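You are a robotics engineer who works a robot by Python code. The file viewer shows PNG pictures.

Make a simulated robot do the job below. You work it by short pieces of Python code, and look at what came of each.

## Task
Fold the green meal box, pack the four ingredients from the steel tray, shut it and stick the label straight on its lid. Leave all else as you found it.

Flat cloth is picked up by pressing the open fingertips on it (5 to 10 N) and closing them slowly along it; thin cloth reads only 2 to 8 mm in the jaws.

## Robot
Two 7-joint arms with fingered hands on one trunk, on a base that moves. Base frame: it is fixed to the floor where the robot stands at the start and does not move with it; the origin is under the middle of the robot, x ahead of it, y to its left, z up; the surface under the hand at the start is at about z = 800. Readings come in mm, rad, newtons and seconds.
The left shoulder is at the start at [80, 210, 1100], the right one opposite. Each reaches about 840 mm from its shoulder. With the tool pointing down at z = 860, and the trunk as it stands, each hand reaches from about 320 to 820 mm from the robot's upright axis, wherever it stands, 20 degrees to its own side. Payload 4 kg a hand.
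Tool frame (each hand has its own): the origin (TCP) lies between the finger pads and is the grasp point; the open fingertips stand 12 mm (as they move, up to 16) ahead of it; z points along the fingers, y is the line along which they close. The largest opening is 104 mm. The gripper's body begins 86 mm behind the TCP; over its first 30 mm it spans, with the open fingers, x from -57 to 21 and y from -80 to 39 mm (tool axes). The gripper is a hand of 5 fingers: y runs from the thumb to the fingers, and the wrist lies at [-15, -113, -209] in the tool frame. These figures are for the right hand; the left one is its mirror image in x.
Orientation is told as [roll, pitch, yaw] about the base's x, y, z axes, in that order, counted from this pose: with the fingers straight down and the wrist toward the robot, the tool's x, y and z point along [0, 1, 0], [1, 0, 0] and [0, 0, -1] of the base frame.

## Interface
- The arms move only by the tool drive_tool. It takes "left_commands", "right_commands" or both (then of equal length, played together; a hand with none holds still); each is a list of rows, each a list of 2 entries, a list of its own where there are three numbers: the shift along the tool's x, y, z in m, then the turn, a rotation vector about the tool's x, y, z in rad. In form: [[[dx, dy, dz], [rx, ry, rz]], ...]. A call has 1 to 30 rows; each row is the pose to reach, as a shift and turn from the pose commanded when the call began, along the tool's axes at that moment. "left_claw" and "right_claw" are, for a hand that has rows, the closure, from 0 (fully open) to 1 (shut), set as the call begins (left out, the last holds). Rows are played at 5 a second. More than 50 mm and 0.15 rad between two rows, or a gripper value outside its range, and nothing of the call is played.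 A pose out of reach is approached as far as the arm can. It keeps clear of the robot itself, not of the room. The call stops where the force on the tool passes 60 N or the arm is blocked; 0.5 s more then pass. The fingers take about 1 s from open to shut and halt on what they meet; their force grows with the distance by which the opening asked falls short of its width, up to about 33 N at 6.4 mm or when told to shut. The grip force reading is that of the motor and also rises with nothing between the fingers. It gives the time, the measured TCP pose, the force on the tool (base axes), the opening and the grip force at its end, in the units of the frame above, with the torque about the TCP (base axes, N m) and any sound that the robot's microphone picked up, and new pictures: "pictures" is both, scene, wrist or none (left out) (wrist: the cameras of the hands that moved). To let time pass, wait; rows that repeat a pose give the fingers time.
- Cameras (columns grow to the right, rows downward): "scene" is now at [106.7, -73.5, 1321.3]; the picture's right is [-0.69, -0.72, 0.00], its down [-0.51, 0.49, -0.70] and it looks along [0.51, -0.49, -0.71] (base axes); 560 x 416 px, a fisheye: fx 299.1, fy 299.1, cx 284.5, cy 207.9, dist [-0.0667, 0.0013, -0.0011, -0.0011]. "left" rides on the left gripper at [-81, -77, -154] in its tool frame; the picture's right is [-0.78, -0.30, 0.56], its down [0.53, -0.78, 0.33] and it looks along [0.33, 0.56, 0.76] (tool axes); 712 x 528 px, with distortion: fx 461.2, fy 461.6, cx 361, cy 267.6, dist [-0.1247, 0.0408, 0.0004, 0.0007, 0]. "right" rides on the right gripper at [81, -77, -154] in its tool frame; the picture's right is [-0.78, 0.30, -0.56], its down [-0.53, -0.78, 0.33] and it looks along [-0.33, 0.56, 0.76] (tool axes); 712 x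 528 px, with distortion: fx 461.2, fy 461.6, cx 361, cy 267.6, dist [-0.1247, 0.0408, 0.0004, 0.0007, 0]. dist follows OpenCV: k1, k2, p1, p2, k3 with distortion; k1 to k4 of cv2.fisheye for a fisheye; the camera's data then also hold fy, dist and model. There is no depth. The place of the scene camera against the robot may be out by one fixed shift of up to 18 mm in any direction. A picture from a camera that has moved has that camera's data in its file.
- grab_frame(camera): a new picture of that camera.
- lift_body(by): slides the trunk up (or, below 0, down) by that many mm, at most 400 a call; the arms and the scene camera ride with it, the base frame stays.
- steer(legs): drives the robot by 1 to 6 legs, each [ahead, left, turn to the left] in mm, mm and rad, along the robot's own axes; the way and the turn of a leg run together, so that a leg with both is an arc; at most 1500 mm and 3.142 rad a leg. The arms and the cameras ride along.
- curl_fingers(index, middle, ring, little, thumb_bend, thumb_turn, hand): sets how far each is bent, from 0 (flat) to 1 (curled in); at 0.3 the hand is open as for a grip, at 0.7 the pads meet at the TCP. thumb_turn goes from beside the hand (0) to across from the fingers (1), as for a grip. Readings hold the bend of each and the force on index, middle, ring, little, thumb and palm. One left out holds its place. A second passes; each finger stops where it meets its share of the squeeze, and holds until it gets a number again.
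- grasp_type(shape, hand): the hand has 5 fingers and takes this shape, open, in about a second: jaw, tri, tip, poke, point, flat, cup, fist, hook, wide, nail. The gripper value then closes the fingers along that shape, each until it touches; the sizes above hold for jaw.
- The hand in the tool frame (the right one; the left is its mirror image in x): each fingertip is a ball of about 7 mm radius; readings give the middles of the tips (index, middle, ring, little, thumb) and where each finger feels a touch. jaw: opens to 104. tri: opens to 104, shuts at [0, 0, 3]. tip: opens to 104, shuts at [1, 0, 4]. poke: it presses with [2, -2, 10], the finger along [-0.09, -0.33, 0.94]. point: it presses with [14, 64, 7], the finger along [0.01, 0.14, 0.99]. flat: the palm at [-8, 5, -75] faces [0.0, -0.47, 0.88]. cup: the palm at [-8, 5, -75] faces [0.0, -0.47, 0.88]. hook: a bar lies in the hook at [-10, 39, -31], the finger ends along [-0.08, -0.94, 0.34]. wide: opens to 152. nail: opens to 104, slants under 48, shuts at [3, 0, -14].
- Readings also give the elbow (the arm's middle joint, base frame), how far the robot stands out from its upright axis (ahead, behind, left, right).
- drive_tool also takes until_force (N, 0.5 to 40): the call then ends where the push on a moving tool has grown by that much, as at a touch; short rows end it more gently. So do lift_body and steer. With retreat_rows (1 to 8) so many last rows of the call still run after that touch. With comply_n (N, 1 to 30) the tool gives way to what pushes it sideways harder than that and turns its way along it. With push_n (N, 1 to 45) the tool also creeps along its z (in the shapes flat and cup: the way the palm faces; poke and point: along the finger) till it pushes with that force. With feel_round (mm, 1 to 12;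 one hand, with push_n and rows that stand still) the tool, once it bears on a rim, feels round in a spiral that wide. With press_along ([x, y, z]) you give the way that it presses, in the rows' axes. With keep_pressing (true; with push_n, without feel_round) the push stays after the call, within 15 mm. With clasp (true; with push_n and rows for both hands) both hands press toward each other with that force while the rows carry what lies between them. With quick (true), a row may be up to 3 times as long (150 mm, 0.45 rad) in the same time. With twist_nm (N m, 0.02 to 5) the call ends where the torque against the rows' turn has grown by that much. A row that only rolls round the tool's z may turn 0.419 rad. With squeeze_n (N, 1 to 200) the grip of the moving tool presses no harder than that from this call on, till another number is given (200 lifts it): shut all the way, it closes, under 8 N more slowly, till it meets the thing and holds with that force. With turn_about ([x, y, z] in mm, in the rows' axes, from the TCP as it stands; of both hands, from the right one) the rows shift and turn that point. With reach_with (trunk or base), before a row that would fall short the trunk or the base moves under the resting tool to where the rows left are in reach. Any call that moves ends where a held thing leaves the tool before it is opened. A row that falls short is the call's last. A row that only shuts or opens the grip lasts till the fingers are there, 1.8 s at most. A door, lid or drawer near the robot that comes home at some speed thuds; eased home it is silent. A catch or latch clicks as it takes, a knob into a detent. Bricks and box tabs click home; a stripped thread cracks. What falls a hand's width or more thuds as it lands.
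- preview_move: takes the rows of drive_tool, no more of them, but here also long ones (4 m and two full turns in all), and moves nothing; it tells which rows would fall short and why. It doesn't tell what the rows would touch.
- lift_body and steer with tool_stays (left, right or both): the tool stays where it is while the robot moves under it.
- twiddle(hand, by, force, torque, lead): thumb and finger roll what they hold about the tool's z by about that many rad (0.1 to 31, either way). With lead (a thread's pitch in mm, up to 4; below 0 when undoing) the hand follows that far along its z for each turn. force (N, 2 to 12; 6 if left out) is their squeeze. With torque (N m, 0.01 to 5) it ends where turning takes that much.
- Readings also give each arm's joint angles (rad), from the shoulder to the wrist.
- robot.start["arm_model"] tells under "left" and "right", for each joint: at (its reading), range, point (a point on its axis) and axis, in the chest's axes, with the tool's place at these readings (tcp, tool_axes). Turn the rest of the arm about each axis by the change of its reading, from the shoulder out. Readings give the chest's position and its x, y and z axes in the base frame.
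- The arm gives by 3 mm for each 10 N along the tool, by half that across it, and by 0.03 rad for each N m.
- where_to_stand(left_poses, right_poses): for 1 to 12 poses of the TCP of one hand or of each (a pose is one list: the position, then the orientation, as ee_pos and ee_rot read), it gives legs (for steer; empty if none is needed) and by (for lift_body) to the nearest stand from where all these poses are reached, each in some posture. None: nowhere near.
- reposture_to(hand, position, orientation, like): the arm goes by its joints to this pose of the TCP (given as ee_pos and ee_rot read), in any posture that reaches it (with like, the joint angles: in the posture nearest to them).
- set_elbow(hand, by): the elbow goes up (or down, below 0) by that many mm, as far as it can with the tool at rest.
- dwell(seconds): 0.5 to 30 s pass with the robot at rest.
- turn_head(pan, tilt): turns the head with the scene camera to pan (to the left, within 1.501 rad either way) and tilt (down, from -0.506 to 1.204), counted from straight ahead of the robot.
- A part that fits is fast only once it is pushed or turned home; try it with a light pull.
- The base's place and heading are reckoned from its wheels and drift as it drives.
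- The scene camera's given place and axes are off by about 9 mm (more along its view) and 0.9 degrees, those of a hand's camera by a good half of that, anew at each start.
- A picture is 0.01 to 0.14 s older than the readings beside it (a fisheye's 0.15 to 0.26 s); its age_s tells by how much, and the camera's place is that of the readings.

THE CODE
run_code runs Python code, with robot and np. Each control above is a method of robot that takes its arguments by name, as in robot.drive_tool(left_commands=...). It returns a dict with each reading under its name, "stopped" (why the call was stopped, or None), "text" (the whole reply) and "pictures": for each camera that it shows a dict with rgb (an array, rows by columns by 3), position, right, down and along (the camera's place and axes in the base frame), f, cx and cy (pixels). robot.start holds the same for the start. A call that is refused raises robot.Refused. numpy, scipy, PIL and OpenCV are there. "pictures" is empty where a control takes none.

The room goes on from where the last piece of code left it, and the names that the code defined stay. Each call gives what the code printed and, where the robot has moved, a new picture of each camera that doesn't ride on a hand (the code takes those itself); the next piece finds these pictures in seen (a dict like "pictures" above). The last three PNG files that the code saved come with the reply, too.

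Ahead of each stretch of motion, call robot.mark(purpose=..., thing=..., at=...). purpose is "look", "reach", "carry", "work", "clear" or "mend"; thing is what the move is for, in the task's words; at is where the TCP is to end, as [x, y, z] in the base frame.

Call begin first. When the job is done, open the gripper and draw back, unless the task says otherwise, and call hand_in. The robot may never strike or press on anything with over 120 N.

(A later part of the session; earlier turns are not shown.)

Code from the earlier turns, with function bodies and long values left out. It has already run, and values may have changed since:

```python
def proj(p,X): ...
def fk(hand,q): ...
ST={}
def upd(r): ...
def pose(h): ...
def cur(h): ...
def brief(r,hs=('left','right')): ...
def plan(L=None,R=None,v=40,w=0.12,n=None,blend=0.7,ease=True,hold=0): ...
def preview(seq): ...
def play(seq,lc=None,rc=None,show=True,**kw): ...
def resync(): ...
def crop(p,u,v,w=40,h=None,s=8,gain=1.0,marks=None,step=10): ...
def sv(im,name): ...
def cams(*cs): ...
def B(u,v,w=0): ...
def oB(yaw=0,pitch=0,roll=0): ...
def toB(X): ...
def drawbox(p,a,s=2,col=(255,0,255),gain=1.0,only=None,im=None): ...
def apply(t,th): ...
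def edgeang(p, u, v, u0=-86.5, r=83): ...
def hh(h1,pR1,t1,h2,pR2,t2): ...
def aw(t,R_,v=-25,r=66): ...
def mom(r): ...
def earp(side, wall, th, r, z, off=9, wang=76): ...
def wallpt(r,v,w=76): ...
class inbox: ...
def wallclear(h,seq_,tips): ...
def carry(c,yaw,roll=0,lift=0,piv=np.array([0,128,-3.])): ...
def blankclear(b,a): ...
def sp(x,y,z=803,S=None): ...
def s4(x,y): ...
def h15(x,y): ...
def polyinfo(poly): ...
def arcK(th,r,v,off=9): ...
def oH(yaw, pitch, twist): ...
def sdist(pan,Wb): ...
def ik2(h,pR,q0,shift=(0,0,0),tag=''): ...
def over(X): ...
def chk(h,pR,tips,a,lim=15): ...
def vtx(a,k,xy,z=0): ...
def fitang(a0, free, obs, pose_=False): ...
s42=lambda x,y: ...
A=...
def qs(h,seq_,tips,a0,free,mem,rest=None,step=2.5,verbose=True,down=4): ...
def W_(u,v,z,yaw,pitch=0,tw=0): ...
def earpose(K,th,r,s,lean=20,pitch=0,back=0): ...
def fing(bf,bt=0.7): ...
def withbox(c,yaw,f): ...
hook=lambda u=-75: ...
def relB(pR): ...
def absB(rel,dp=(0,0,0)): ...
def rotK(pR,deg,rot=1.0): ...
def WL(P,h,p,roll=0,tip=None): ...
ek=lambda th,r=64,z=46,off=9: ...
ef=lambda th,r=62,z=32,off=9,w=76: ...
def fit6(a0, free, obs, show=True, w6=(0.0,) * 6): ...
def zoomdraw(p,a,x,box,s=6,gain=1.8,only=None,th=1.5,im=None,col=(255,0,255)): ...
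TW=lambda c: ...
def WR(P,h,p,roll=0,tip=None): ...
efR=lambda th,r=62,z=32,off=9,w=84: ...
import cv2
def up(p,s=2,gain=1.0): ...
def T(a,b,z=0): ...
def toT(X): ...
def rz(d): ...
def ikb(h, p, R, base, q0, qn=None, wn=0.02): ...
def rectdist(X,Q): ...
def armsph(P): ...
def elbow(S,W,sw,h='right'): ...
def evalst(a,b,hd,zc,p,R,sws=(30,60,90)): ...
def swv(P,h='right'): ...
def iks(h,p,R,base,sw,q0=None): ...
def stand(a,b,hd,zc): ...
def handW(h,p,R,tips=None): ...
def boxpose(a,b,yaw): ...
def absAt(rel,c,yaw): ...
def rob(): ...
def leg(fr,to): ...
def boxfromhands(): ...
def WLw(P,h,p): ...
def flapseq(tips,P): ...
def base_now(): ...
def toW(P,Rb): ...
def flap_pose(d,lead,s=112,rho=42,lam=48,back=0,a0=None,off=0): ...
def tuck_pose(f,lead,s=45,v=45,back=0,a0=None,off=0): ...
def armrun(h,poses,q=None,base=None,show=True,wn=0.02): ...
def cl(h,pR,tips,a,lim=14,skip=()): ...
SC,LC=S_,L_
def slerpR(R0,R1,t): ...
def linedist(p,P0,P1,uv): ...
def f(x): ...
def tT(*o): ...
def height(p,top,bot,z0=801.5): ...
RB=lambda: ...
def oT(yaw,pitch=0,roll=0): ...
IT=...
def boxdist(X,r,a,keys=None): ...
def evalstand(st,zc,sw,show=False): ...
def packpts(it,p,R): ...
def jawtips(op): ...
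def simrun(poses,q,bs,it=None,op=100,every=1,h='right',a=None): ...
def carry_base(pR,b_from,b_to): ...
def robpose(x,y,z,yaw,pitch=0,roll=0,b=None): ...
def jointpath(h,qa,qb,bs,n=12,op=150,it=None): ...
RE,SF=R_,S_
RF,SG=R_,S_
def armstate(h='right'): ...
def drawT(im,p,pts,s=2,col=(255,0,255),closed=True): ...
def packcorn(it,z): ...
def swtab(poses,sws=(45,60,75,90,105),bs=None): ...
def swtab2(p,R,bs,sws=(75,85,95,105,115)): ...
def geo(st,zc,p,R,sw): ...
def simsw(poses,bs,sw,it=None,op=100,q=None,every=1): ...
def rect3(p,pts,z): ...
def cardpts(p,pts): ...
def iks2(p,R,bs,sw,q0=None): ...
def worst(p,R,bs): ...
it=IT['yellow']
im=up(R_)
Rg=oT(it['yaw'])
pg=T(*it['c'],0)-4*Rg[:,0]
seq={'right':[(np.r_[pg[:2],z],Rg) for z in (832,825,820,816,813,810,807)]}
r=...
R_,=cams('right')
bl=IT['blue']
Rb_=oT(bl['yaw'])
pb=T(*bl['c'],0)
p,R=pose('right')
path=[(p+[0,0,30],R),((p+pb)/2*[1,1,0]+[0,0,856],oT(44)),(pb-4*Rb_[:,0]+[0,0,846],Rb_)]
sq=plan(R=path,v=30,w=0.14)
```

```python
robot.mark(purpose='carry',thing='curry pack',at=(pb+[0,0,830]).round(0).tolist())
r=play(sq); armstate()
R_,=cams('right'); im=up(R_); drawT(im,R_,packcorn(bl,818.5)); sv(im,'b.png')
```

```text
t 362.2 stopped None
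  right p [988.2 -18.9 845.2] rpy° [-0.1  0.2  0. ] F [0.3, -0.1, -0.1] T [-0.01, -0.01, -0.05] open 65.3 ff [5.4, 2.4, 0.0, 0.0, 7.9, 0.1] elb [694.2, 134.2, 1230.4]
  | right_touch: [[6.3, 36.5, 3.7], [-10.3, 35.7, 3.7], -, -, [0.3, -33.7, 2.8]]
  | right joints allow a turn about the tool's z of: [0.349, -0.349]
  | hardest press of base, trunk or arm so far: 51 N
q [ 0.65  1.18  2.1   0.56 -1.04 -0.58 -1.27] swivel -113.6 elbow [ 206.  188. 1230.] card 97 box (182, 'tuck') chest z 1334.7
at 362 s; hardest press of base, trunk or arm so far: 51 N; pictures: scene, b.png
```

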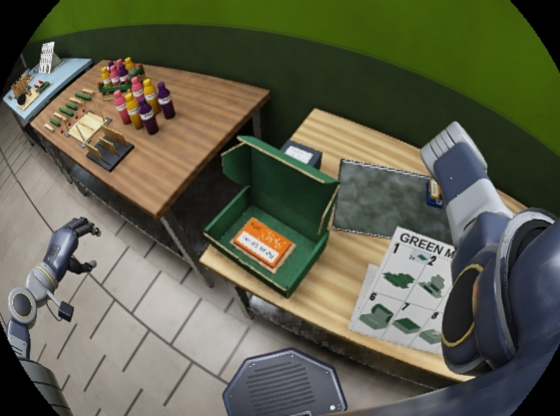

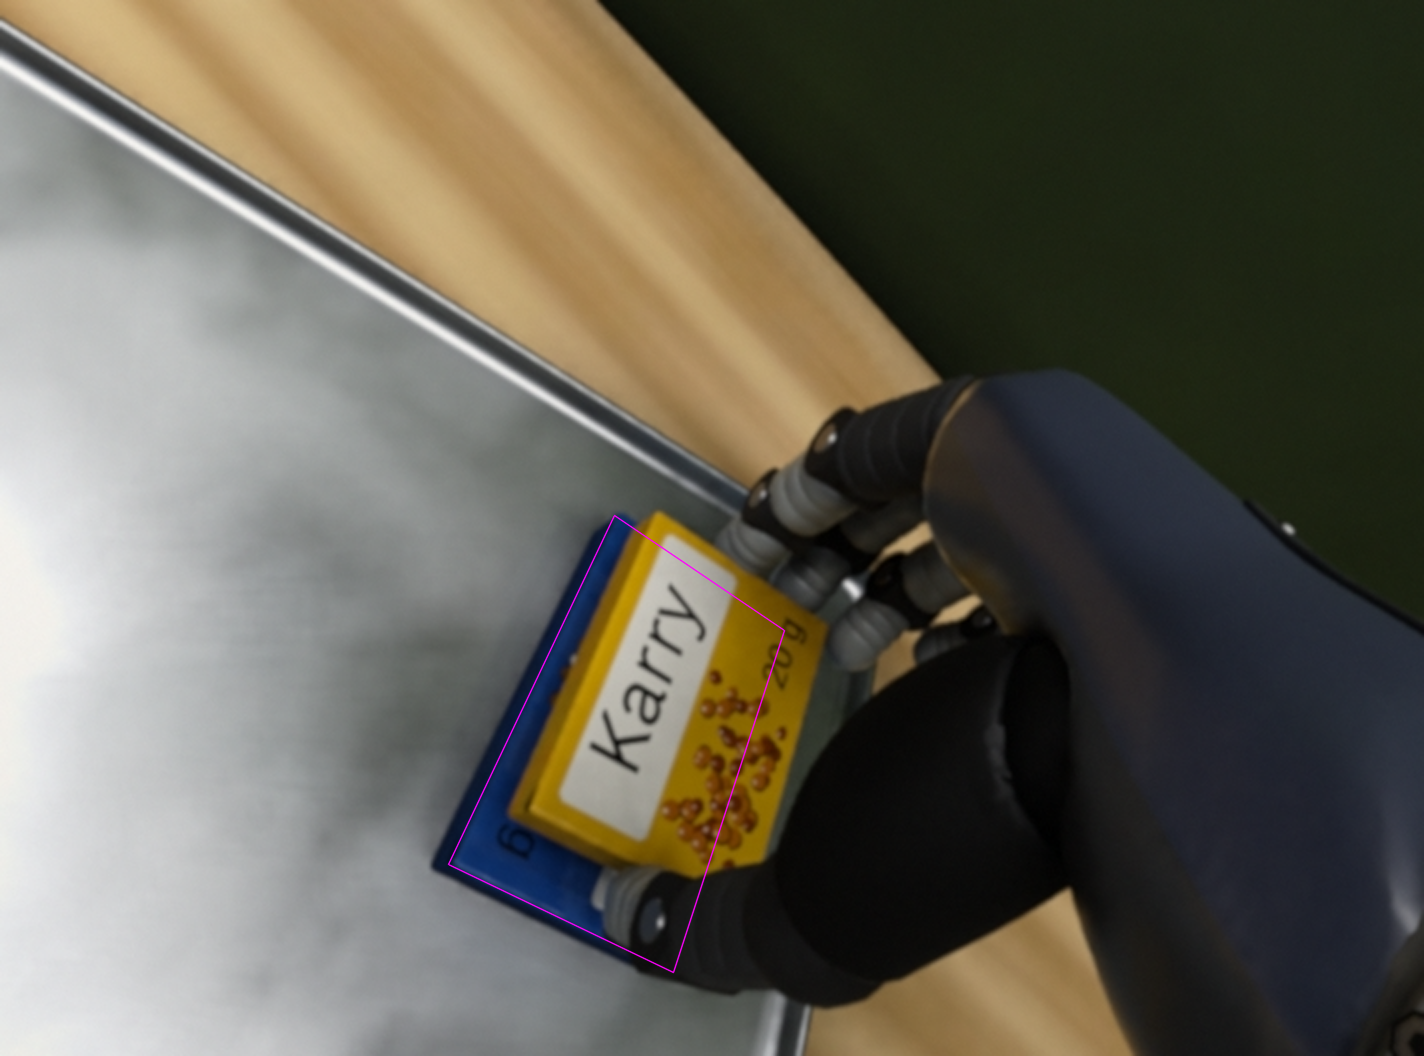

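```python
resync(); p,R=pose('right'); q_=pb-4*Rb_[:,0]
r=play({'right':[(np.r_[q_[:2],z],Rb_) for z in (838,833,831)]},show=False)
r=robot.drive_tool(right_commands=[[[0,0,0],[0,0,0]]],right_claw=0.29); upd(r); brief(r,('right',))
R_,=cams('right'); sv(up(R_),'a.png')
```

```text
t 365.0 stopped None
  right p [987.2 -20.9 831.3] rpy° [ 0.1 -0.2 -0.6] F [0.5, -0.4, -0.4] T [0.01, -0.05, 0.01] open 108.4 ff [0.0, 0.1, 0.0, 0.1, 0.0, 0.1] elb [691.0, 129.8, 1219.0]
  | left_mean force: [0.22, -0.03, 0.09]
  | right_mean force: [-0.15, 0.11, 0.95]
  | right joints allow a turn about the tool's z of: [0.349, -0.349]
  | hardest press of base, trunk or arm so far: 51 N
at 365 s; hardest press of base, trunk or arm so far: 51 N; pictures: scene, a.png
```

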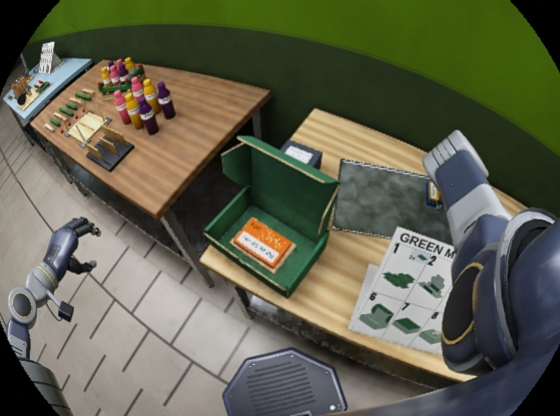

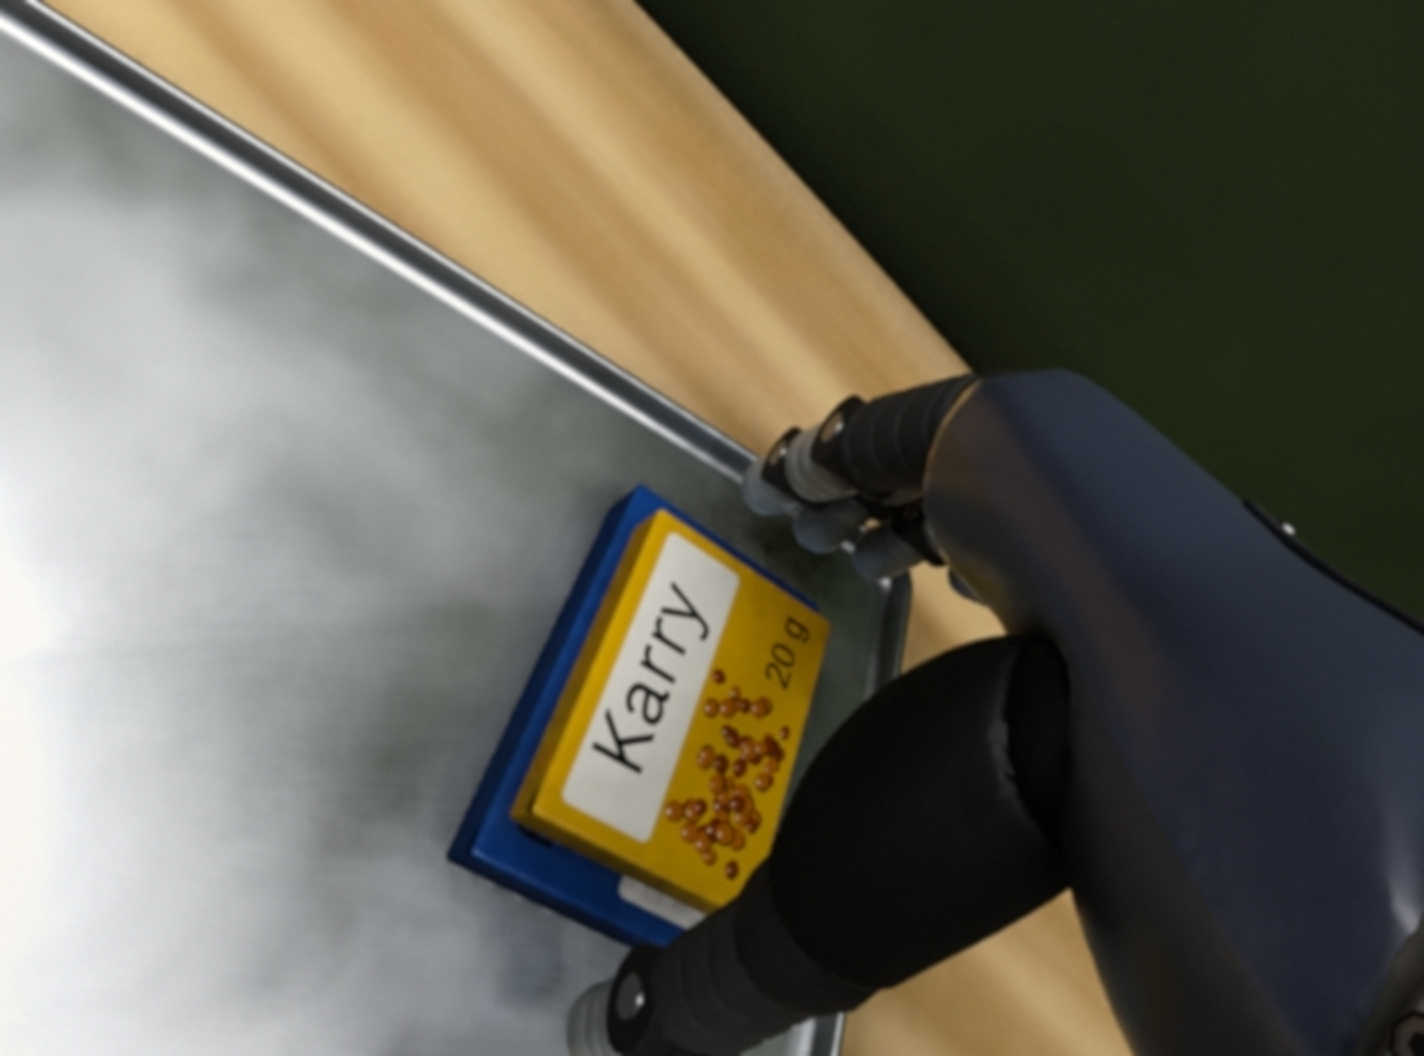

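```python
resync(); q_=pb+6*Rb_[:,0]+1*Rb_[:,1]
robot.mark(purpose='reach',thing='coconut pack',at=(q_+[0,0,816]).round(0).tolist())
r=play({'right':[(np.r_[q_[:2],z],Rb_) for z in (825,819,816.5)]}); armstate()
r=robot.drive_tool(right_commands=[[[0,0,0],[0,0,0]]],right_claw=0.7,squeeze_n=15); upd(r); resync(); brief(r,('right',)); armstate()
R_,=cams('right'); sv(up(R_),'a.png')
```

```text
t 366.1 stopped None
  right p [988.1  -9.6 815.3] rpy° [-0.2  0.2 -0.6] F [0.7, 0.6, -0.7] T [0.03, 0.0, 0.0] open 108.4 ff [0.1, 0.1, 0.0, 0.0, 0.0, 0.1] elb [685.9, 128.5, 1203.3]
  | right joints allow a turn about the tool's z of: [0.349, -0.349]
  | hardest press of base, trunk or arm so far: 51 N
q [ 0.69  1.1   2.07  0.43 -1.06 -0.51 -1.19] swivel -112.3 elbow [ 200.  181. 1203.] card 71 box (176, 'tuck') chest z 1333.5
t 367.2 stopped None
  right p [987.9  -9.5 815.6] rpy° [-0.2  0.2 -0.6] F [-0.1, 0.3, 0.4] T [0.0, 0.0, 0.04] open 83.2 ff [8.3, 4.1, 2.8, 0.0, 15.2, 0.1] elb [685.9, 128.5, 1203.3]
  | left_mean force: [0.23, 0.11, 0.13]
  | right_mean force: [0.09, 0.15, 0.18]
  | right_touch: [[6.5, 45.2, 1.9], [-11.0, 45.8, 5.4], [-28.0, 44.1, -0.5], -, [0.1, -45.5, -0.3]]
  | right joints allow a turn about the tool's z of: [0.349, -0.349]
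  | hardest press of base, trunk or arm so far: 51 N
q [ 0.69  1.1   2.07  0.43 -1.07 -0.51 -1.18] swivel -112.2 elbow [ 200.  181. 1203.] card 72 box (177, 'tuck') chest z 1333.6
at 367 s; hardest press of base, trunk or arm so far: 51 N; pictures: scene, a.png
```

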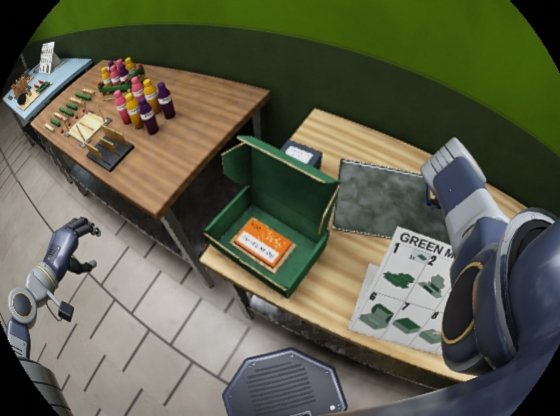

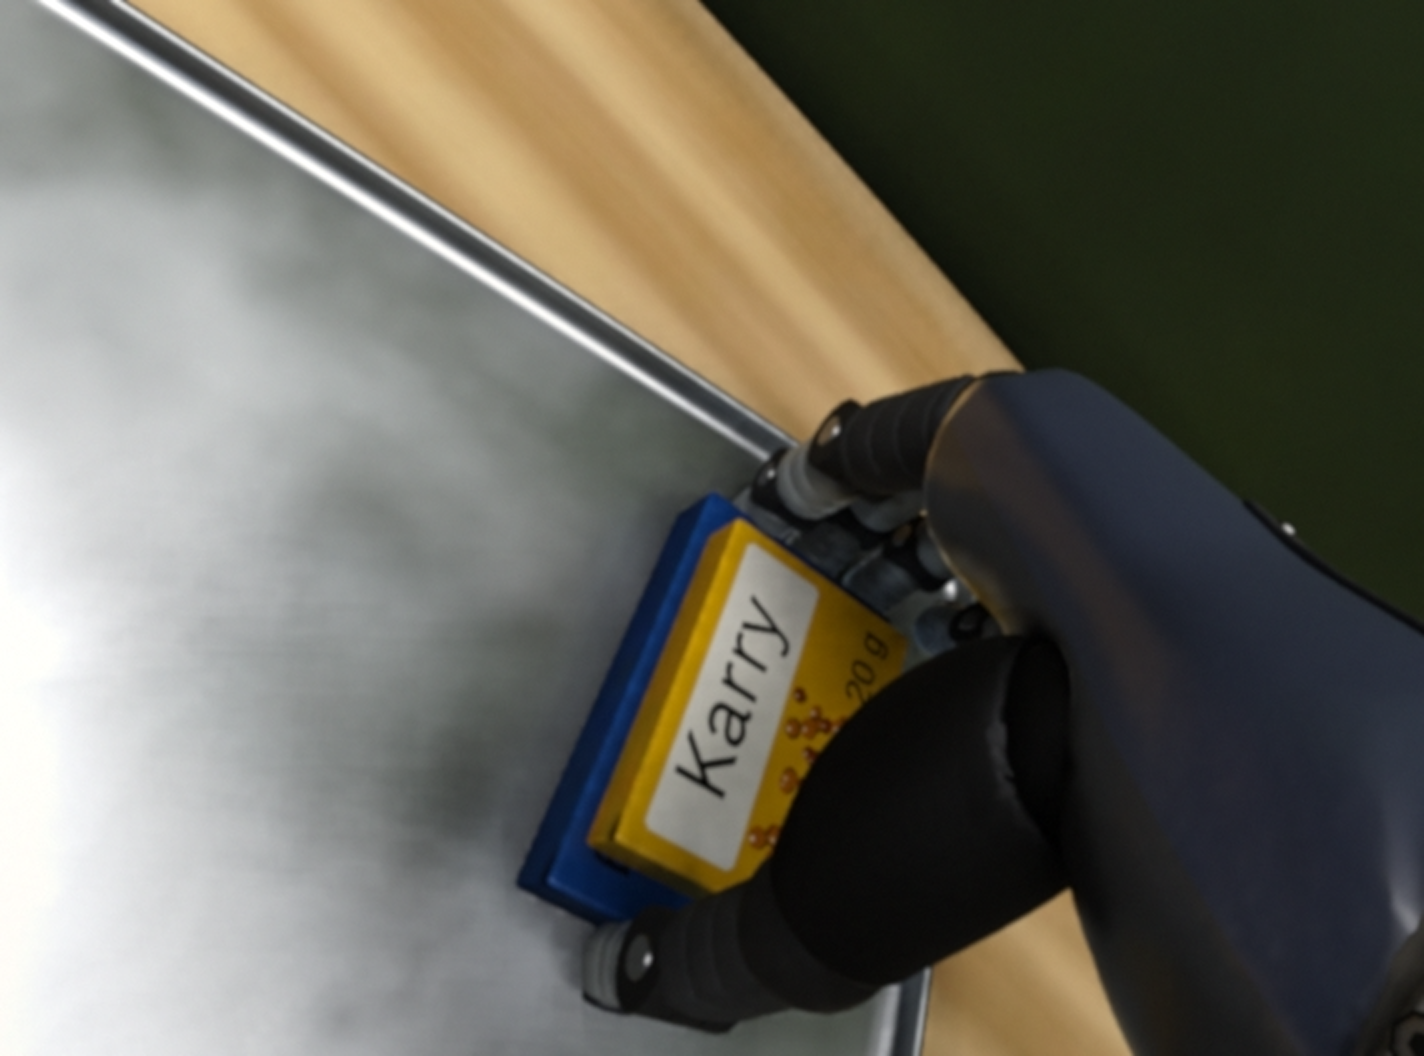

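```python
robot.mark(purpose='carry',thing='coconut and curry packs',at=B(-4,10,42).round(0).tolist())
r=robot.lift_body(by=128); upd(r); resync(); brief(r,('right',)); armstate()
bs4=base_now(); p,R=pose('right')
path=[(T(500,130,1020),oT(13)),(T(370,270,1120),oT(10)),(T(205,420,1155),oT(4)),(T(60,485,1140),oT(-2)),(T(58,497,1030),oT(-5)),(B(-8,12,125),oB(0)),(B(-4,14,62),oB(0))]
sq=plan(R=path,v=40,w=0.12); print(len(sq['right']))
res=simrun(sq['right'],np.array(ST['right_joint angles']),bs4,it=dict(L=55,W=89,H=14),op=83,every=2)
print([worst(*x,bs4) for x in sq['right']])
preview(sq)
R_,=cams('right'); sv(up(R_),'a.png')
```

```text
t 369.3 stopped None
  right p [988.5 -10.6 943.7] rpy° [-0.2  0.2 -0.6] F [-0.1, -0.6, -1.5] T [0.01, 0.0, 0.03] open 83.3 ff [8.4, 4.3, 2.2, 0.0, 14.8, 0.0] elb [685.9, 127.5, 1336.0]
  | right_touch: [[5.5, 44.4, 4.5], [-11.0, 44.7, 4.1], [-26.9, 44.9, -0.2], -, [-0.1, -45.0, -0.2]]
  | hardest press of base, trunk or arm so far: 51 N
q [ 0.69  1.1   2.08  0.43 -1.07 -0.51 -1.19] swivel -112.9 elbow [ 200.  180. 1336.] card 171 box (260, 'tuck') chest z 1461.7
26
0 T[520. 120. 962.] q[ 0.63  1.16  2.11  0.56 -1.02 -0.55 -1.26] e0/0 sw-113 elb[ 204.  199. 1351.] armcard 183 armbox (260, 'tuck') handcard 205 handbox (257, 'lid') packcard 310 packbox (352, 'lid')
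2 T[ 490.  141. 1026.] q[ 0.4   1.35  2.15  1.   -0.89 -0.68 -1.43] e0/0 sw-114 elb[ 198.  264. 1407.] armcard 215 armbox (270, 'tuck') handcard 214 handbox (248, 'lid') packcard 267 packbox (310, 'lid')
4 T[ 444.  190. 1063.] q[ 0.16  1.48  2.18  1.33 -0.8  -0.71 -1.49] e0/0 sw-116 elb[ 163.  327. 1446.] armcard 213 armbox (261, 'tuck') handcard 201 handbox (216, 'lid') packcard 223 packbox (241, 'lid')
6 T[ 397.  241. 1099.] q[-0.07  1.61  2.2   1.58 -0.78 -0.67 -1.48] e0/0 sw-119 elb[ 114.  374. 1486.] armcard 221 armbox (253, 'tuck') handcard 167 handbox (186, 'lid') packcard 183 packbox (177, 'lid')
8 T[ 346.  292. 1125.] q[-0.3   1.73  2.24  1.76 -0.76 -0.56 -1.42] e0/0 sw-123 elb[  54.  405. 1523.] armcard 230 armbox (232, 'tuck') handcard 143 handbox (131, 'lid') packcard 148 packbox (118, 'lid')
10 T[ 289.  343. 1137.] q[-0.61  1.74  2.19  1.86 -0.82 -0.47 -1.13] e0/0 sw-121 elb[ -34.  429. 1526.] armcard 247 armbox (211, 'tuck') handcard 142 handbox (82, 'tuck') packcard 131 packbox (75, 'tuck')
12 T[ 233.  395. 1149.] q[-0.91  1.74  2.14  1.89 -1.18 -0.38 -0.55] e0/0 sw-118 elb[-123.  426. 1525.] armcard 283 armbox (213, 'tuck') handcard 178 handbox (47, 'tuck') packcard 159 packbox (46, 'tuck')
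14 T[ 169.  436. 1151.] q[-1.21  1.68  2.06  1.88 -1.66 -0.43  0.2 ] e0/0 sw-112 elb[-208.  400. 1503.] armcard 322 armbox (230, 'tuck') handcard 199 handbox (55, 'tuck') packcard 199 packbox (40, 'tuck')
16 T[  98.  468. 1144.] q[-1.49  1.54  1.97  1.81 -1.89 -0.64  0.73] e0/0 sw-103 elb[-277.  353. 1461.] armcard 364 armbox (259, 'tuck') handcard 218 handbox (35, 'tuck') packcard 228 packbox (36, 'tuck')
18 T[  59.  489. 1105.] q[-1.58  1.41  1.98  1.67 -1.95 -0.74  1.02] e0/0 sw-99 elb[-293.  333. 1422.] armcard 374 armbox (256, 'tuck') handcard 230 handbox (42, 'tuck') packcard 247 packbox (58, 'tuck')
20 T[  62.  497. 1028.] q[-1.52  1.23  2.04  1.46 -1.92 -0.72  1.21] e0/0 sw-96 elb[-273.  337. 1369.] armcard 341 armbox (207, 'tuck') handcard 226 handbox (47, 'tuck') packcard 247 packbox (88, 'tuck')
22 T[ 93. 507. 958.] q[-1.37  1.05  2.02  1.2  -1.93 -0.69  1.34] e0/0 sw-92 elb[-229.  347. 1319.] armcard 306 armbox (150, 'tuck') handcard 228 handbox (57, 'lid') packcard 256 packbox (66, 'F')
24 T[111. 512. 884.] q[-1.2   0.86  1.91  0.87 -1.99 -0.69  1.57] e0/0 sw-86 elb[-179.  340. 1270.] armcard 280 armbox (121, 'tuck') handcard 234 handbox (21, 'F') packcard 270 packbox (39, 'F')
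25 T[112. 512. 865.] q[-1.15  0.81  1.86  0.77 -2.02 -0.7   1.65] e0/0 sw-84 elb[-165.  337. 1259.] armcard 273 armbox (121, 'tuck') handcard 235 handbox (16, 'F') packcard 272 packbox (39, 'F')
[((95, 0), 565), ((93, 0), 536), ((93, 0), 506), ((94, 0), 476), ((98, 0), 447), ((105, 0), 419), ((113, 0), 394), ((120, 15), 372), ((125, 15), 352), ((125, 30), 336), ((121, 30), 325), ((116, 30), 319), ((112, 30), 317), ((110, 30), 319), ((110, 30), 322), ((112, 30), 328), ((116, 30), 339), ((122, 30), 354), ((124, 30), 374), ((123, 45), 396), ((120, 45), 420), ((119, 45), 445), ((104, 60), 472), ((89, 60), 499), ((79, 75), 527), ((77, 75), 541)]
every row is in reach
right fingertips at the last pose, as now bent (base frame): [[725.0, 461.0, 862.0], [720.0, 445.0, 862.0], [715.0, 430.0, 865.0], [704.0, 418.0, 878.0], [630.0, 489.0, 862.0]]
at 369 s; hardest press of base, trunk or arm so far: 51 N; pictures: scene, a.png
```

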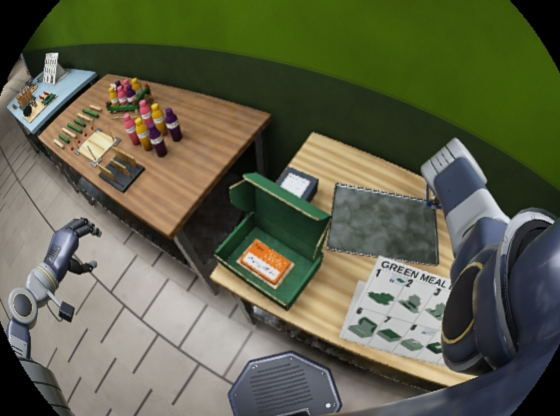

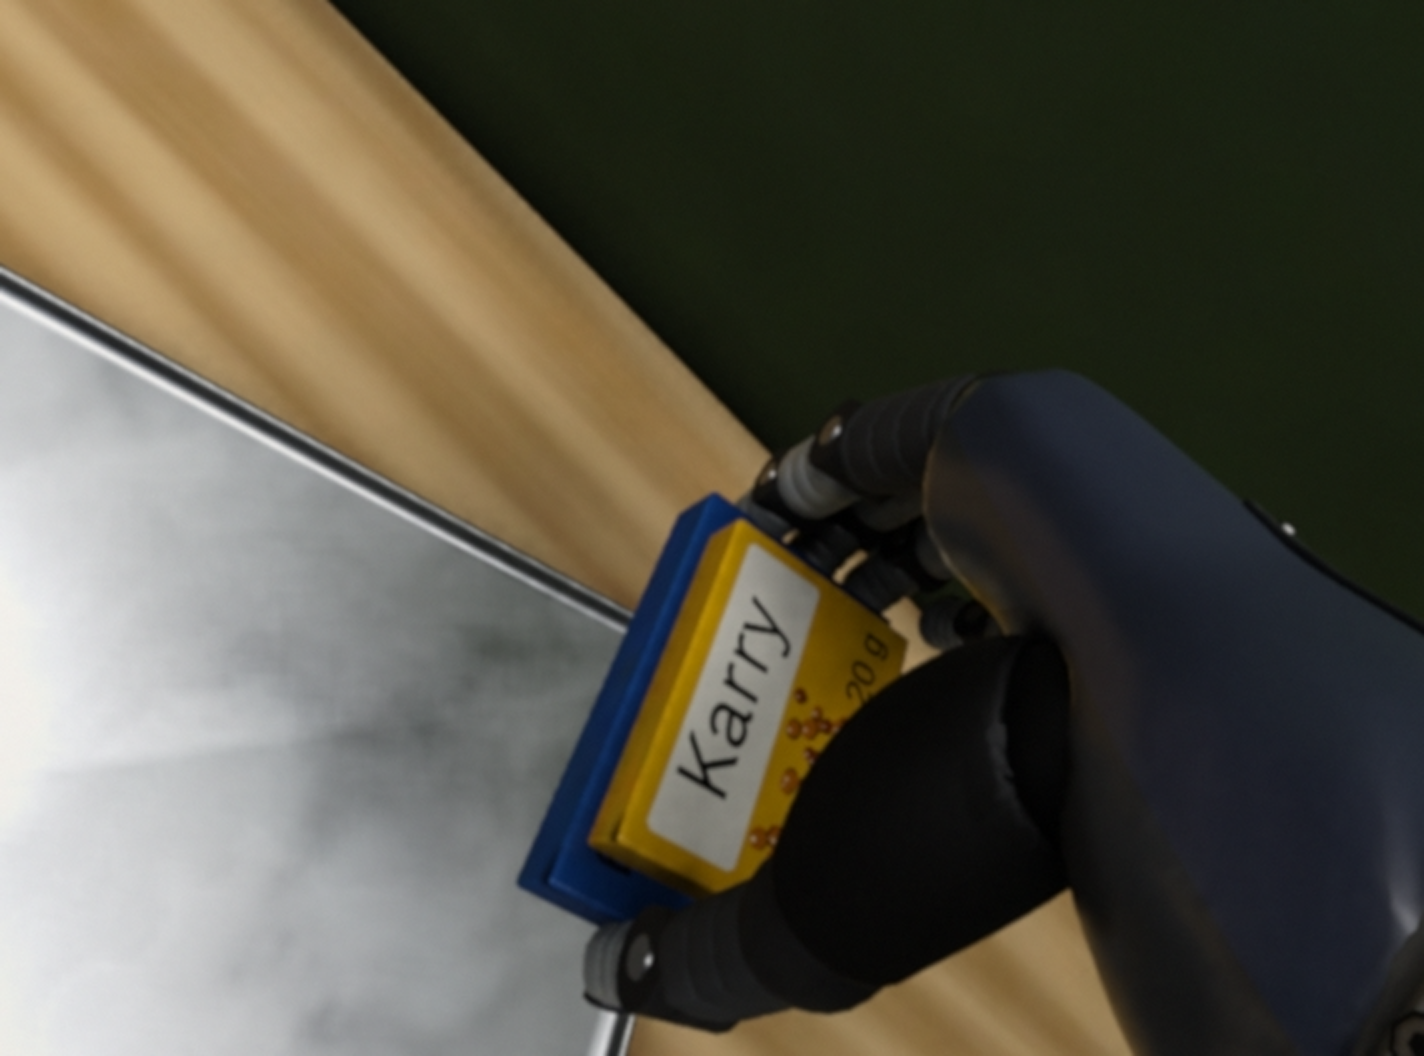

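```python
r=robot.set_elbow(hand='right',by=-85); upd(r); armstate()
res=simrun(sq['right'],np.array(ST['right_joint angles']),base_now(),op=83,every=5)
if abs(swv(fk('right',ST['right_joint angles'])[2]))<60:
    r=play(sq); armstate(); print(toB(pose('right')[0]).round(1))
    R_,=cams('right'); sv(drawbox(R_,A,2,gain=1.1),'b.png')
```

```text
q [ 0.72  0.86  0.85  0.43 -0.16 -0.65 -0.83] swivel -42.2 elbow [ 149.  167. 1260.] card 115 box (215, 'tuck') chest z 1461.4
0 T[520. 120. 962.] q[ 0.66  0.83  0.86  0.55 -0.16 -0.73 -0.8 ] e0/0 sw-41 elb[ 141.  179. 1251.] armcard 115 armbox (203, 'tuck') handcard 205 handbox (257, 'lid')
5 T[ 421.  216. 1081.] q[ 0.07  0.56  0.9   1.46 -0.19 -1.22 -0.42] e0/0 sw-27 elb[  33.  246. 1201.] armcard 118 armbox (154, 'tuck') handcard 183 handbox (208, 'tuck')
10 T[ 289.  343. 1137.] q[-0.5   0.36  0.8   1.86 -0.45 -1.48  0.21] e0/0 sw-16 elb[ -55.  231. 1177.] armcard 173 armbox (170, 'tuck') handcard 142 handbox (82, 'tuck')
15 T[ 133.  452. 1148.] q[-0.96  0.36  0.57  1.85 -0.8  -1.77  0.84] e0/0 sw-12 elb[ -95.  225. 1176.] armcard 229 armbox (211, 'tuck') handcard 205 handbox (41, 'tuck')
20 T[  62.  497. 1028.] q[-1.15  0.31  0.53  1.46 -0.8  -1.65  1.41] e0/0 sw-10 elb[-104.  204. 1171.] armcard 235 armbox (202, 'tuck') handcard 226 handbox (47, 'tuck')
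25 T[112. 512. 865.] q[-0.89  0.42  0.55  0.77 -0.95 -1.12  1.69] e0/0 sw-18 elb[ -90.  242. 1181.] armcard 211 armbox (121, 'tuck') handcard 235 handbox (16, 'F')
t 377.1 stopped None
  right p [678.1 472.5 864.6] rpy° [ -0.2   0.1 -19.5] F [-0.2, 0.5, -1.5] T [0.0, -0.02, -0.02] open 83.6 ff [9.1, 3.5, 1.5, 0.0, 14.1, 0.0] elb [418.7, 255.2, 1179.5]
  | right_touch: [[5.3, 45.0, 1.8], [-11.0, 44.9, 4.1], [-28.0, 43.5, -0.3], -, [1.4, -45.3, 0.3]]
  | right joints allow a turn about the tool's z of: [0.698, -1.047]
  | hardest press of base, trunk or arm so far: 51 N
q [-0.89  0.42  0.54  0.77 -0.95 -1.12  1.7 ] swivel -17.3 elbow [ -90.  241. 1180.] card 213 box (124, 'tuck') chest z 1463.0
[-4.7 14.9 61.6]
at 377 s; hardest press of base, trunk or arm so far: 51 N; pictures: scene, b.png
```

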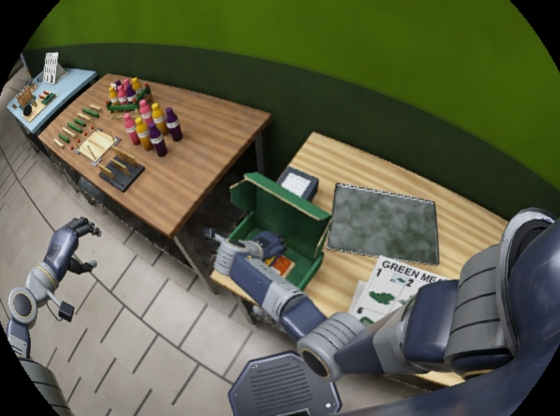

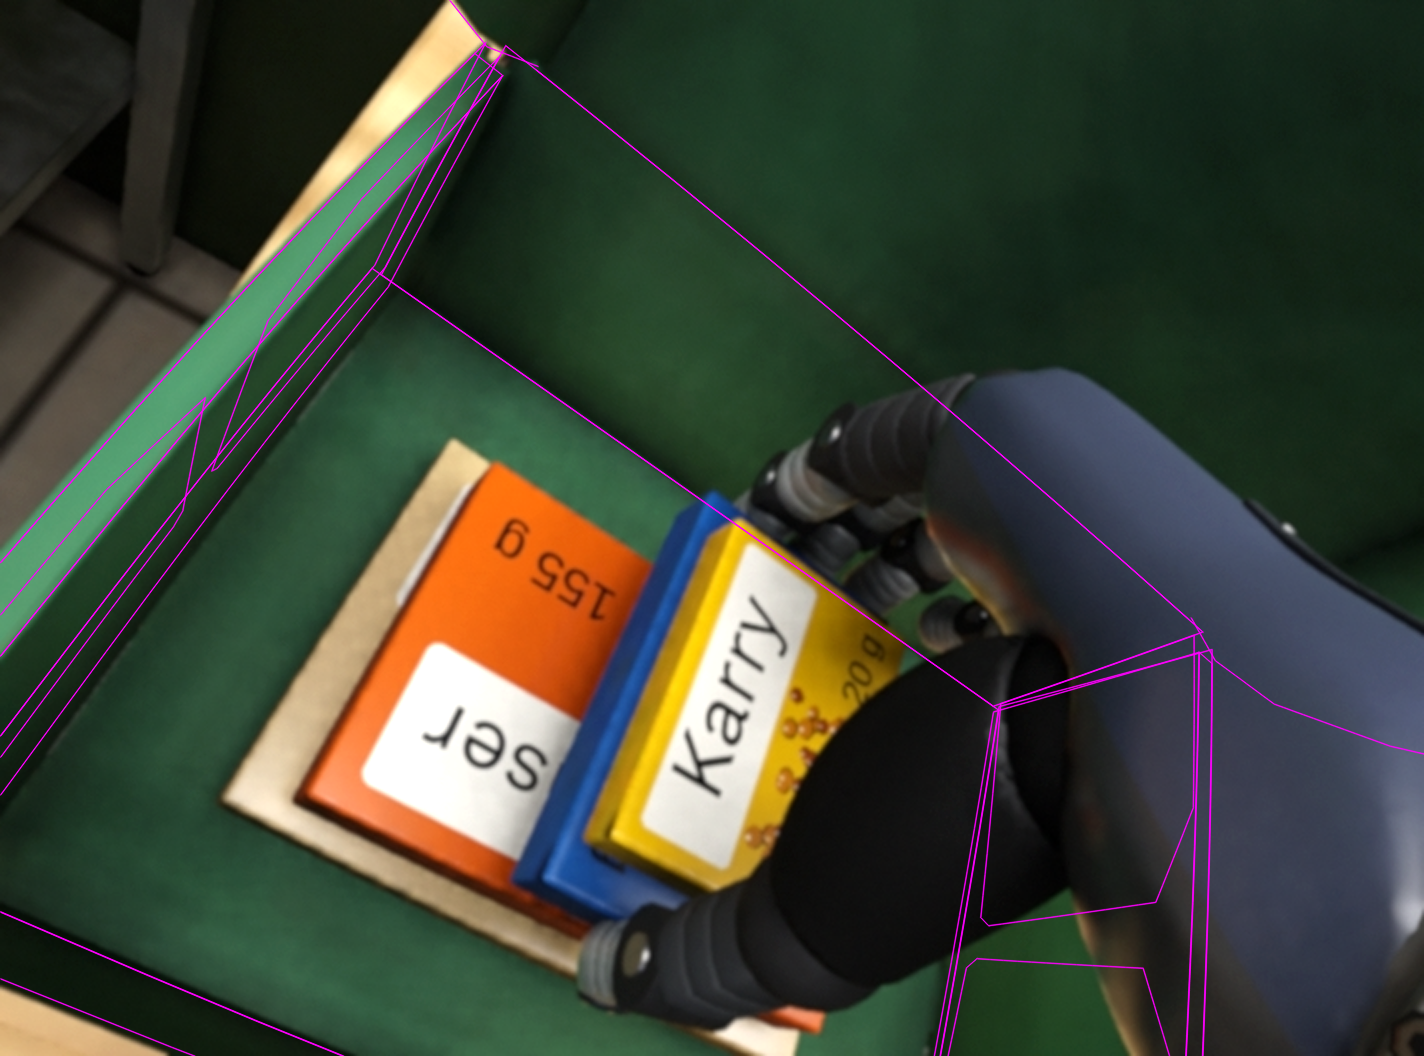

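```python
import inspect
S,Rr,Ll=cams('scene','right','left')
sv(drawbox(S,A,2),'a.png'); sv(up(Rr,1.5),'b.png'); sv(up(Ll,1.5),'c.png')
print(toB(pose('right')[0]), ST['right_force'], ST['right_opening'], ST['right_finger forces'])
print(ST.keys())
```

```text
[-4.71 14.87 61.6 ] [-0.2, 0.5, -1.5] 83.6 [9.1, 3.5, 1.5, 0.0, 14.1, 0.0]
dict_keys(['stopped', 'time_s', 'left_ee_pos', 'left_ee_rot', 'left_force', 'left_wrist_torque', 'left_opening', 'left_grasp_force', 'left_shape', 'left_bend', 'left_finger forces', 'left_fingertips', 'left_joint angles', 'left_elbow', 'right_ee_pos', 'right_ee_rot', 'right_force', 'right_wrist_torque', 'right_opening', 'right_grasp_force', 'right_shape', 'right_bend', 'right_finger forces', 'right_fingertips', 'right_joint angles', 'right_elbow', 'trunk travel left (down, up)', 'robot x, y, heading', 'stands out', 'chest position', 'chest axes', 'head pan, tilt', 'arm_model', "left joints allow a turn about the tool's z of", "right joints allow a turn about the tool's z of", 'left_touch', 'stopped in row 2 (left hand)', 'left_still pressing with', 'stopped in row 3 (left hand)', 'right_touch', 'stopped in row 2 (right hand)', 'left_mean force', 'right_mean force', 'stopped in row 4 (right hand)', 'right_still pressing with', 'stopped in row 4 (left hand)', 'stopped in row 6 (left hand)', 'heard', 'left hand out of reach, approached as far as the arm can', 'right hand out of reach, approached as far as the arm can', 'stopped in row 6 (right hand)', 'stopped in row 5 (right hand)', 'the right forearm leant on something, up to 52 N', 'hardest press of base, trunk or arm so far'])
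at 377 s; hardest press of base, trunk or arm so far: 51 N; pictures: a.png, b.png, c.png
```

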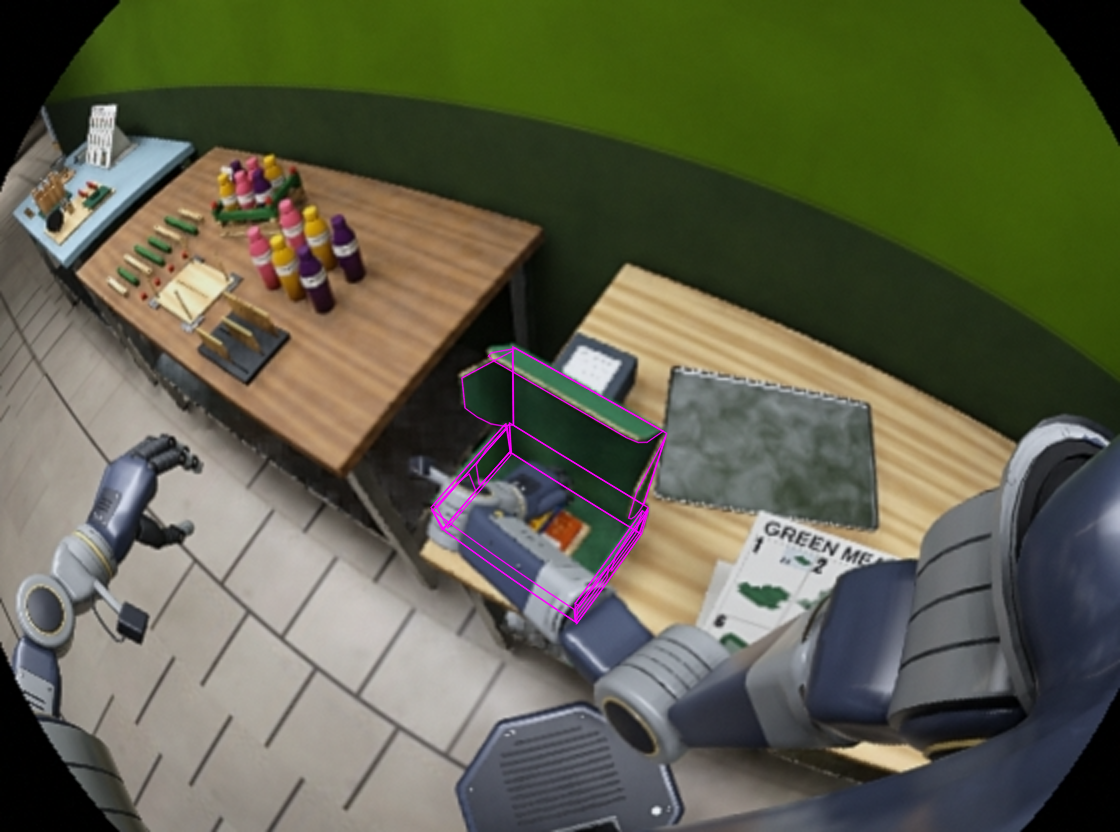

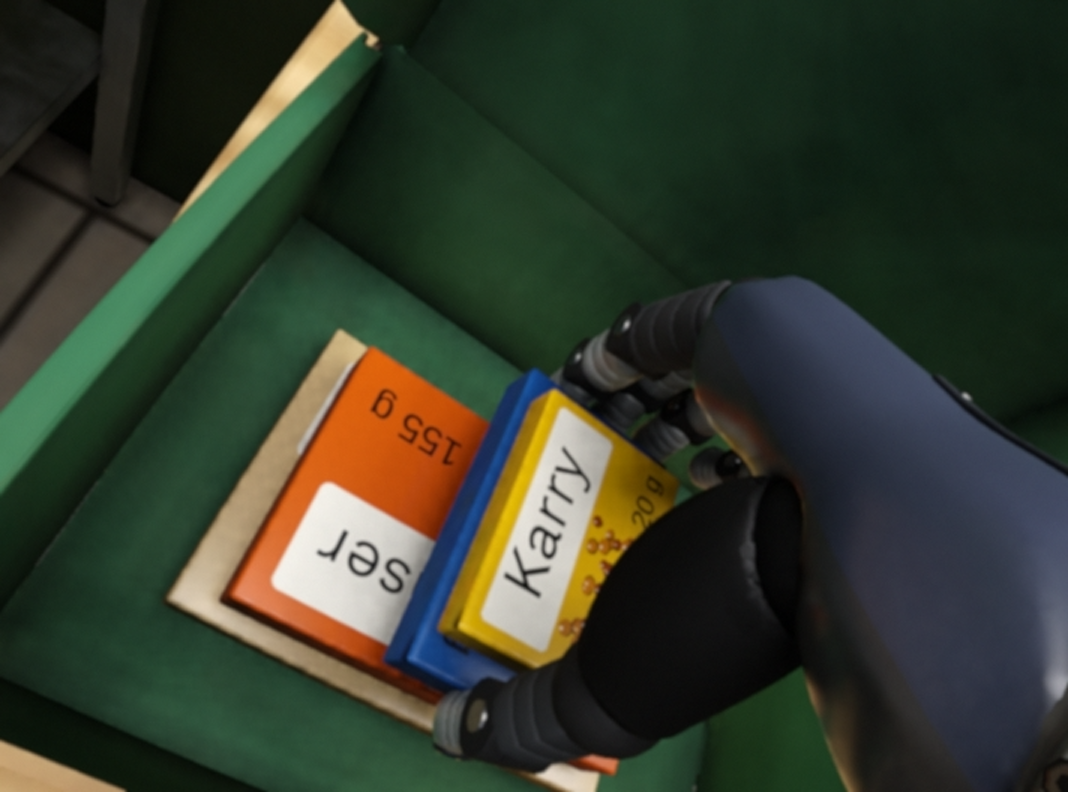

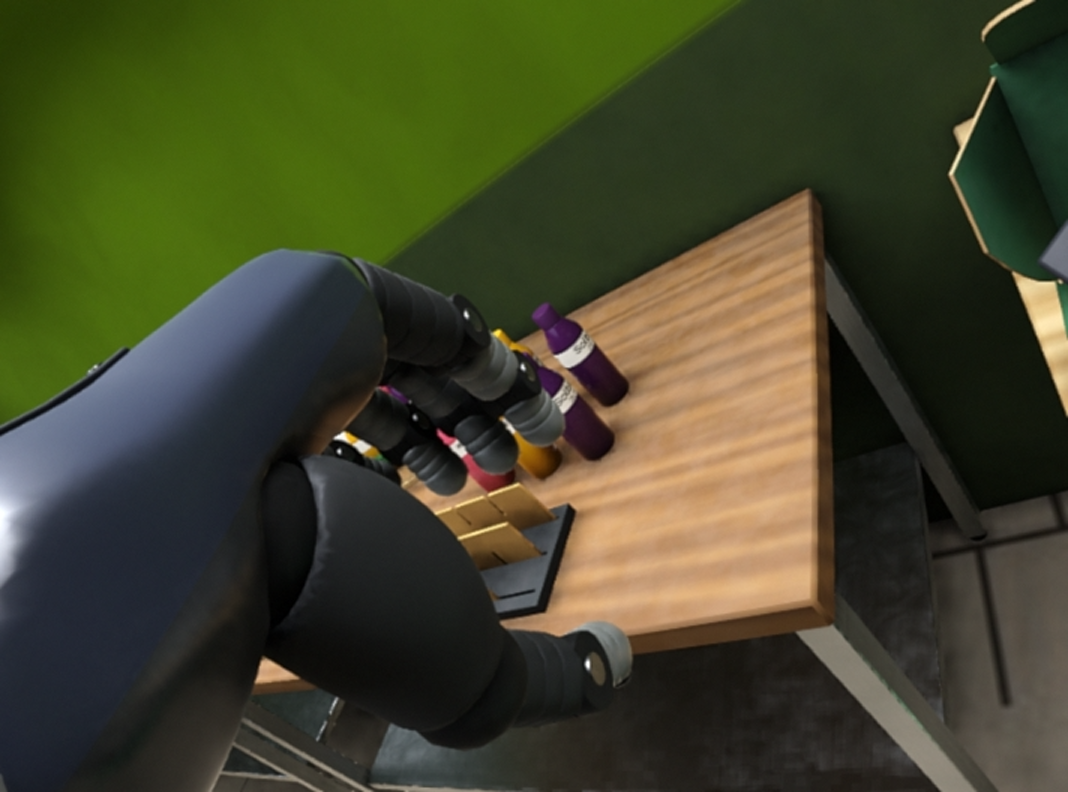

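```python
p0,R0=cur('right'); print(toB(p0))
pt=B(-4.7,14.0,36)
robot.mark(purpose='carry',thing='coconut pack and curry',at=[float(x) for x in B(-4.7,14,42)])
seq=plan(R=[(pt,R0)],v=7,ease=False)
preview(seq)
r=play(seq,until_force=3)
print(toB(pose('right')[0]))
Rr,=cams('right'); sv(up(Rr,1.5),'b.png')
```

```text
[-4. 14. 62.]
every row is in reach
right fingertips at the last pose, as now bent (base frame): [[726.0, 461.0, 835.0], [720.0, 445.0, 835.0], [715.0, 429.0, 839.0], [705.0, 417.0, 852.0], [631.0, 489.0, 836.0]]
  ! right off by [0.3 1.  6.5]
t 378.7 stopped stopped in row 4 (right hand): the force on the tool changed by as much as was asked; the commanded pose now lies on the row's line, as far along as the tool got
  right p [678.1 472.7 845.5] rpy° [ -0.1  -0.1 -19.5] F [-0.8, 0.2, 0.7] T [-0.05, -0.04, -0.01] open 81.9 ff [8.6, 3.5, 2.4, 0.0, 14.9, 0.1] elb [425.6, 264.4, 1185.7]
  | right_touch: [[5.8, 45.7, 2.0], [-10.9, 43.8, 3.9], [-27.4, 43.6, 0.3], -, [0.1, -44.3, 1.6]]
  | right joints allow a turn about the tool's z of: [0.524, -1.047]
  | hardest press of base, trunk or arm so far: 51 N
  | stopped in row 4 (right hand): the force on the tool changed by as much as was asked; the commanded pose now lies on the row's line, as far along as the tool got
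[-4.78 15.05 42.5 ]
at 379 s; hardest press of base, trunk or arm so far: 51 N; pictures: scene, b.png
```

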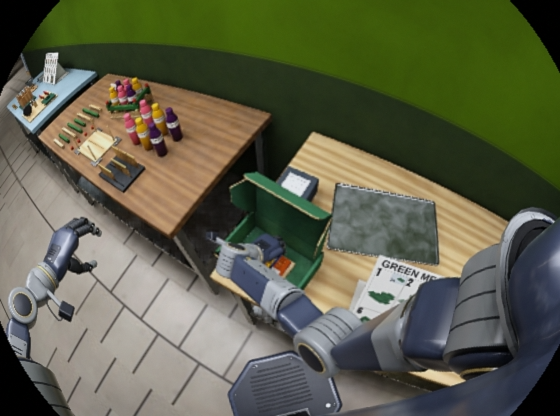

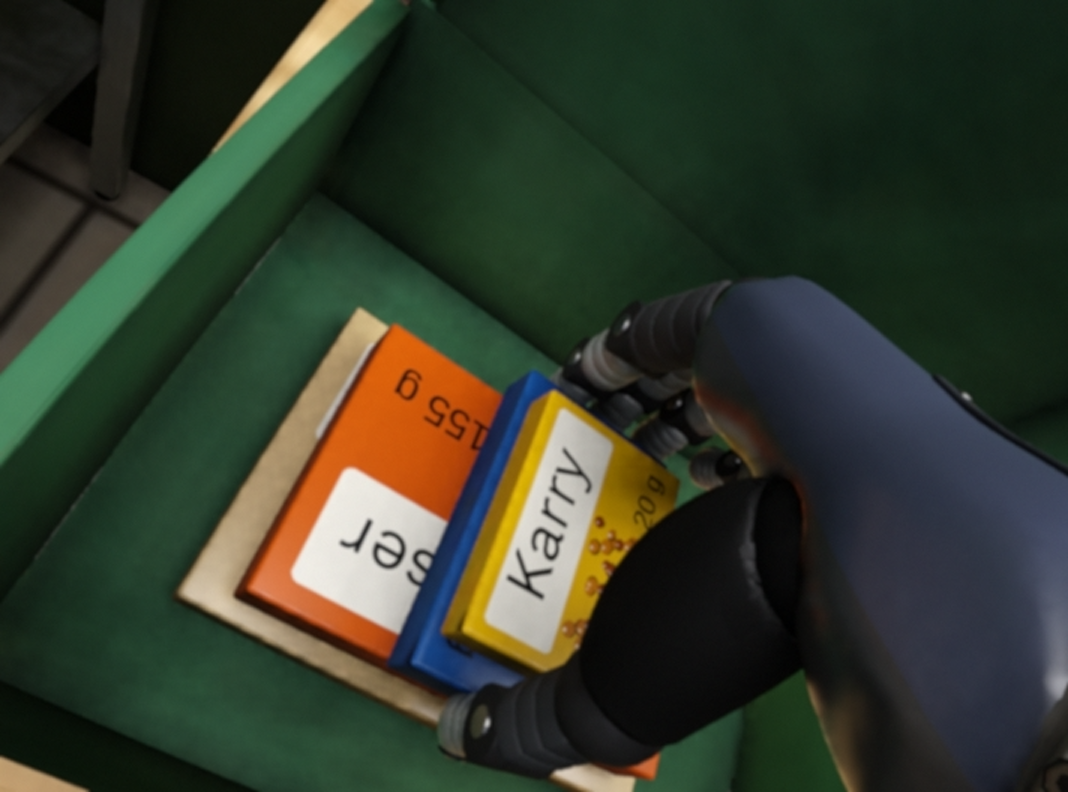

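```python
for n,p in (('a',LC),('b',RE),('c',RF)):
    uv=proj(p,T(340,555,874)); print(n,toT(p['position']).round(0),uv)
    sv(crop(p,int(uv[0]),int(uv[1]),110,80,5,1.2,step=20),n+'.png')
```

```text
a [ 144.  733. 1189.] [438.08 260.96]
b [  98.   99. 1290.] [288.18  62.57]
c [ 329.  221. 1290.] [304.96 216.47]
at 379 s; hardest press of base, trunk or arm so far: 51 N; pictures: a.png, b.png, c.png
```

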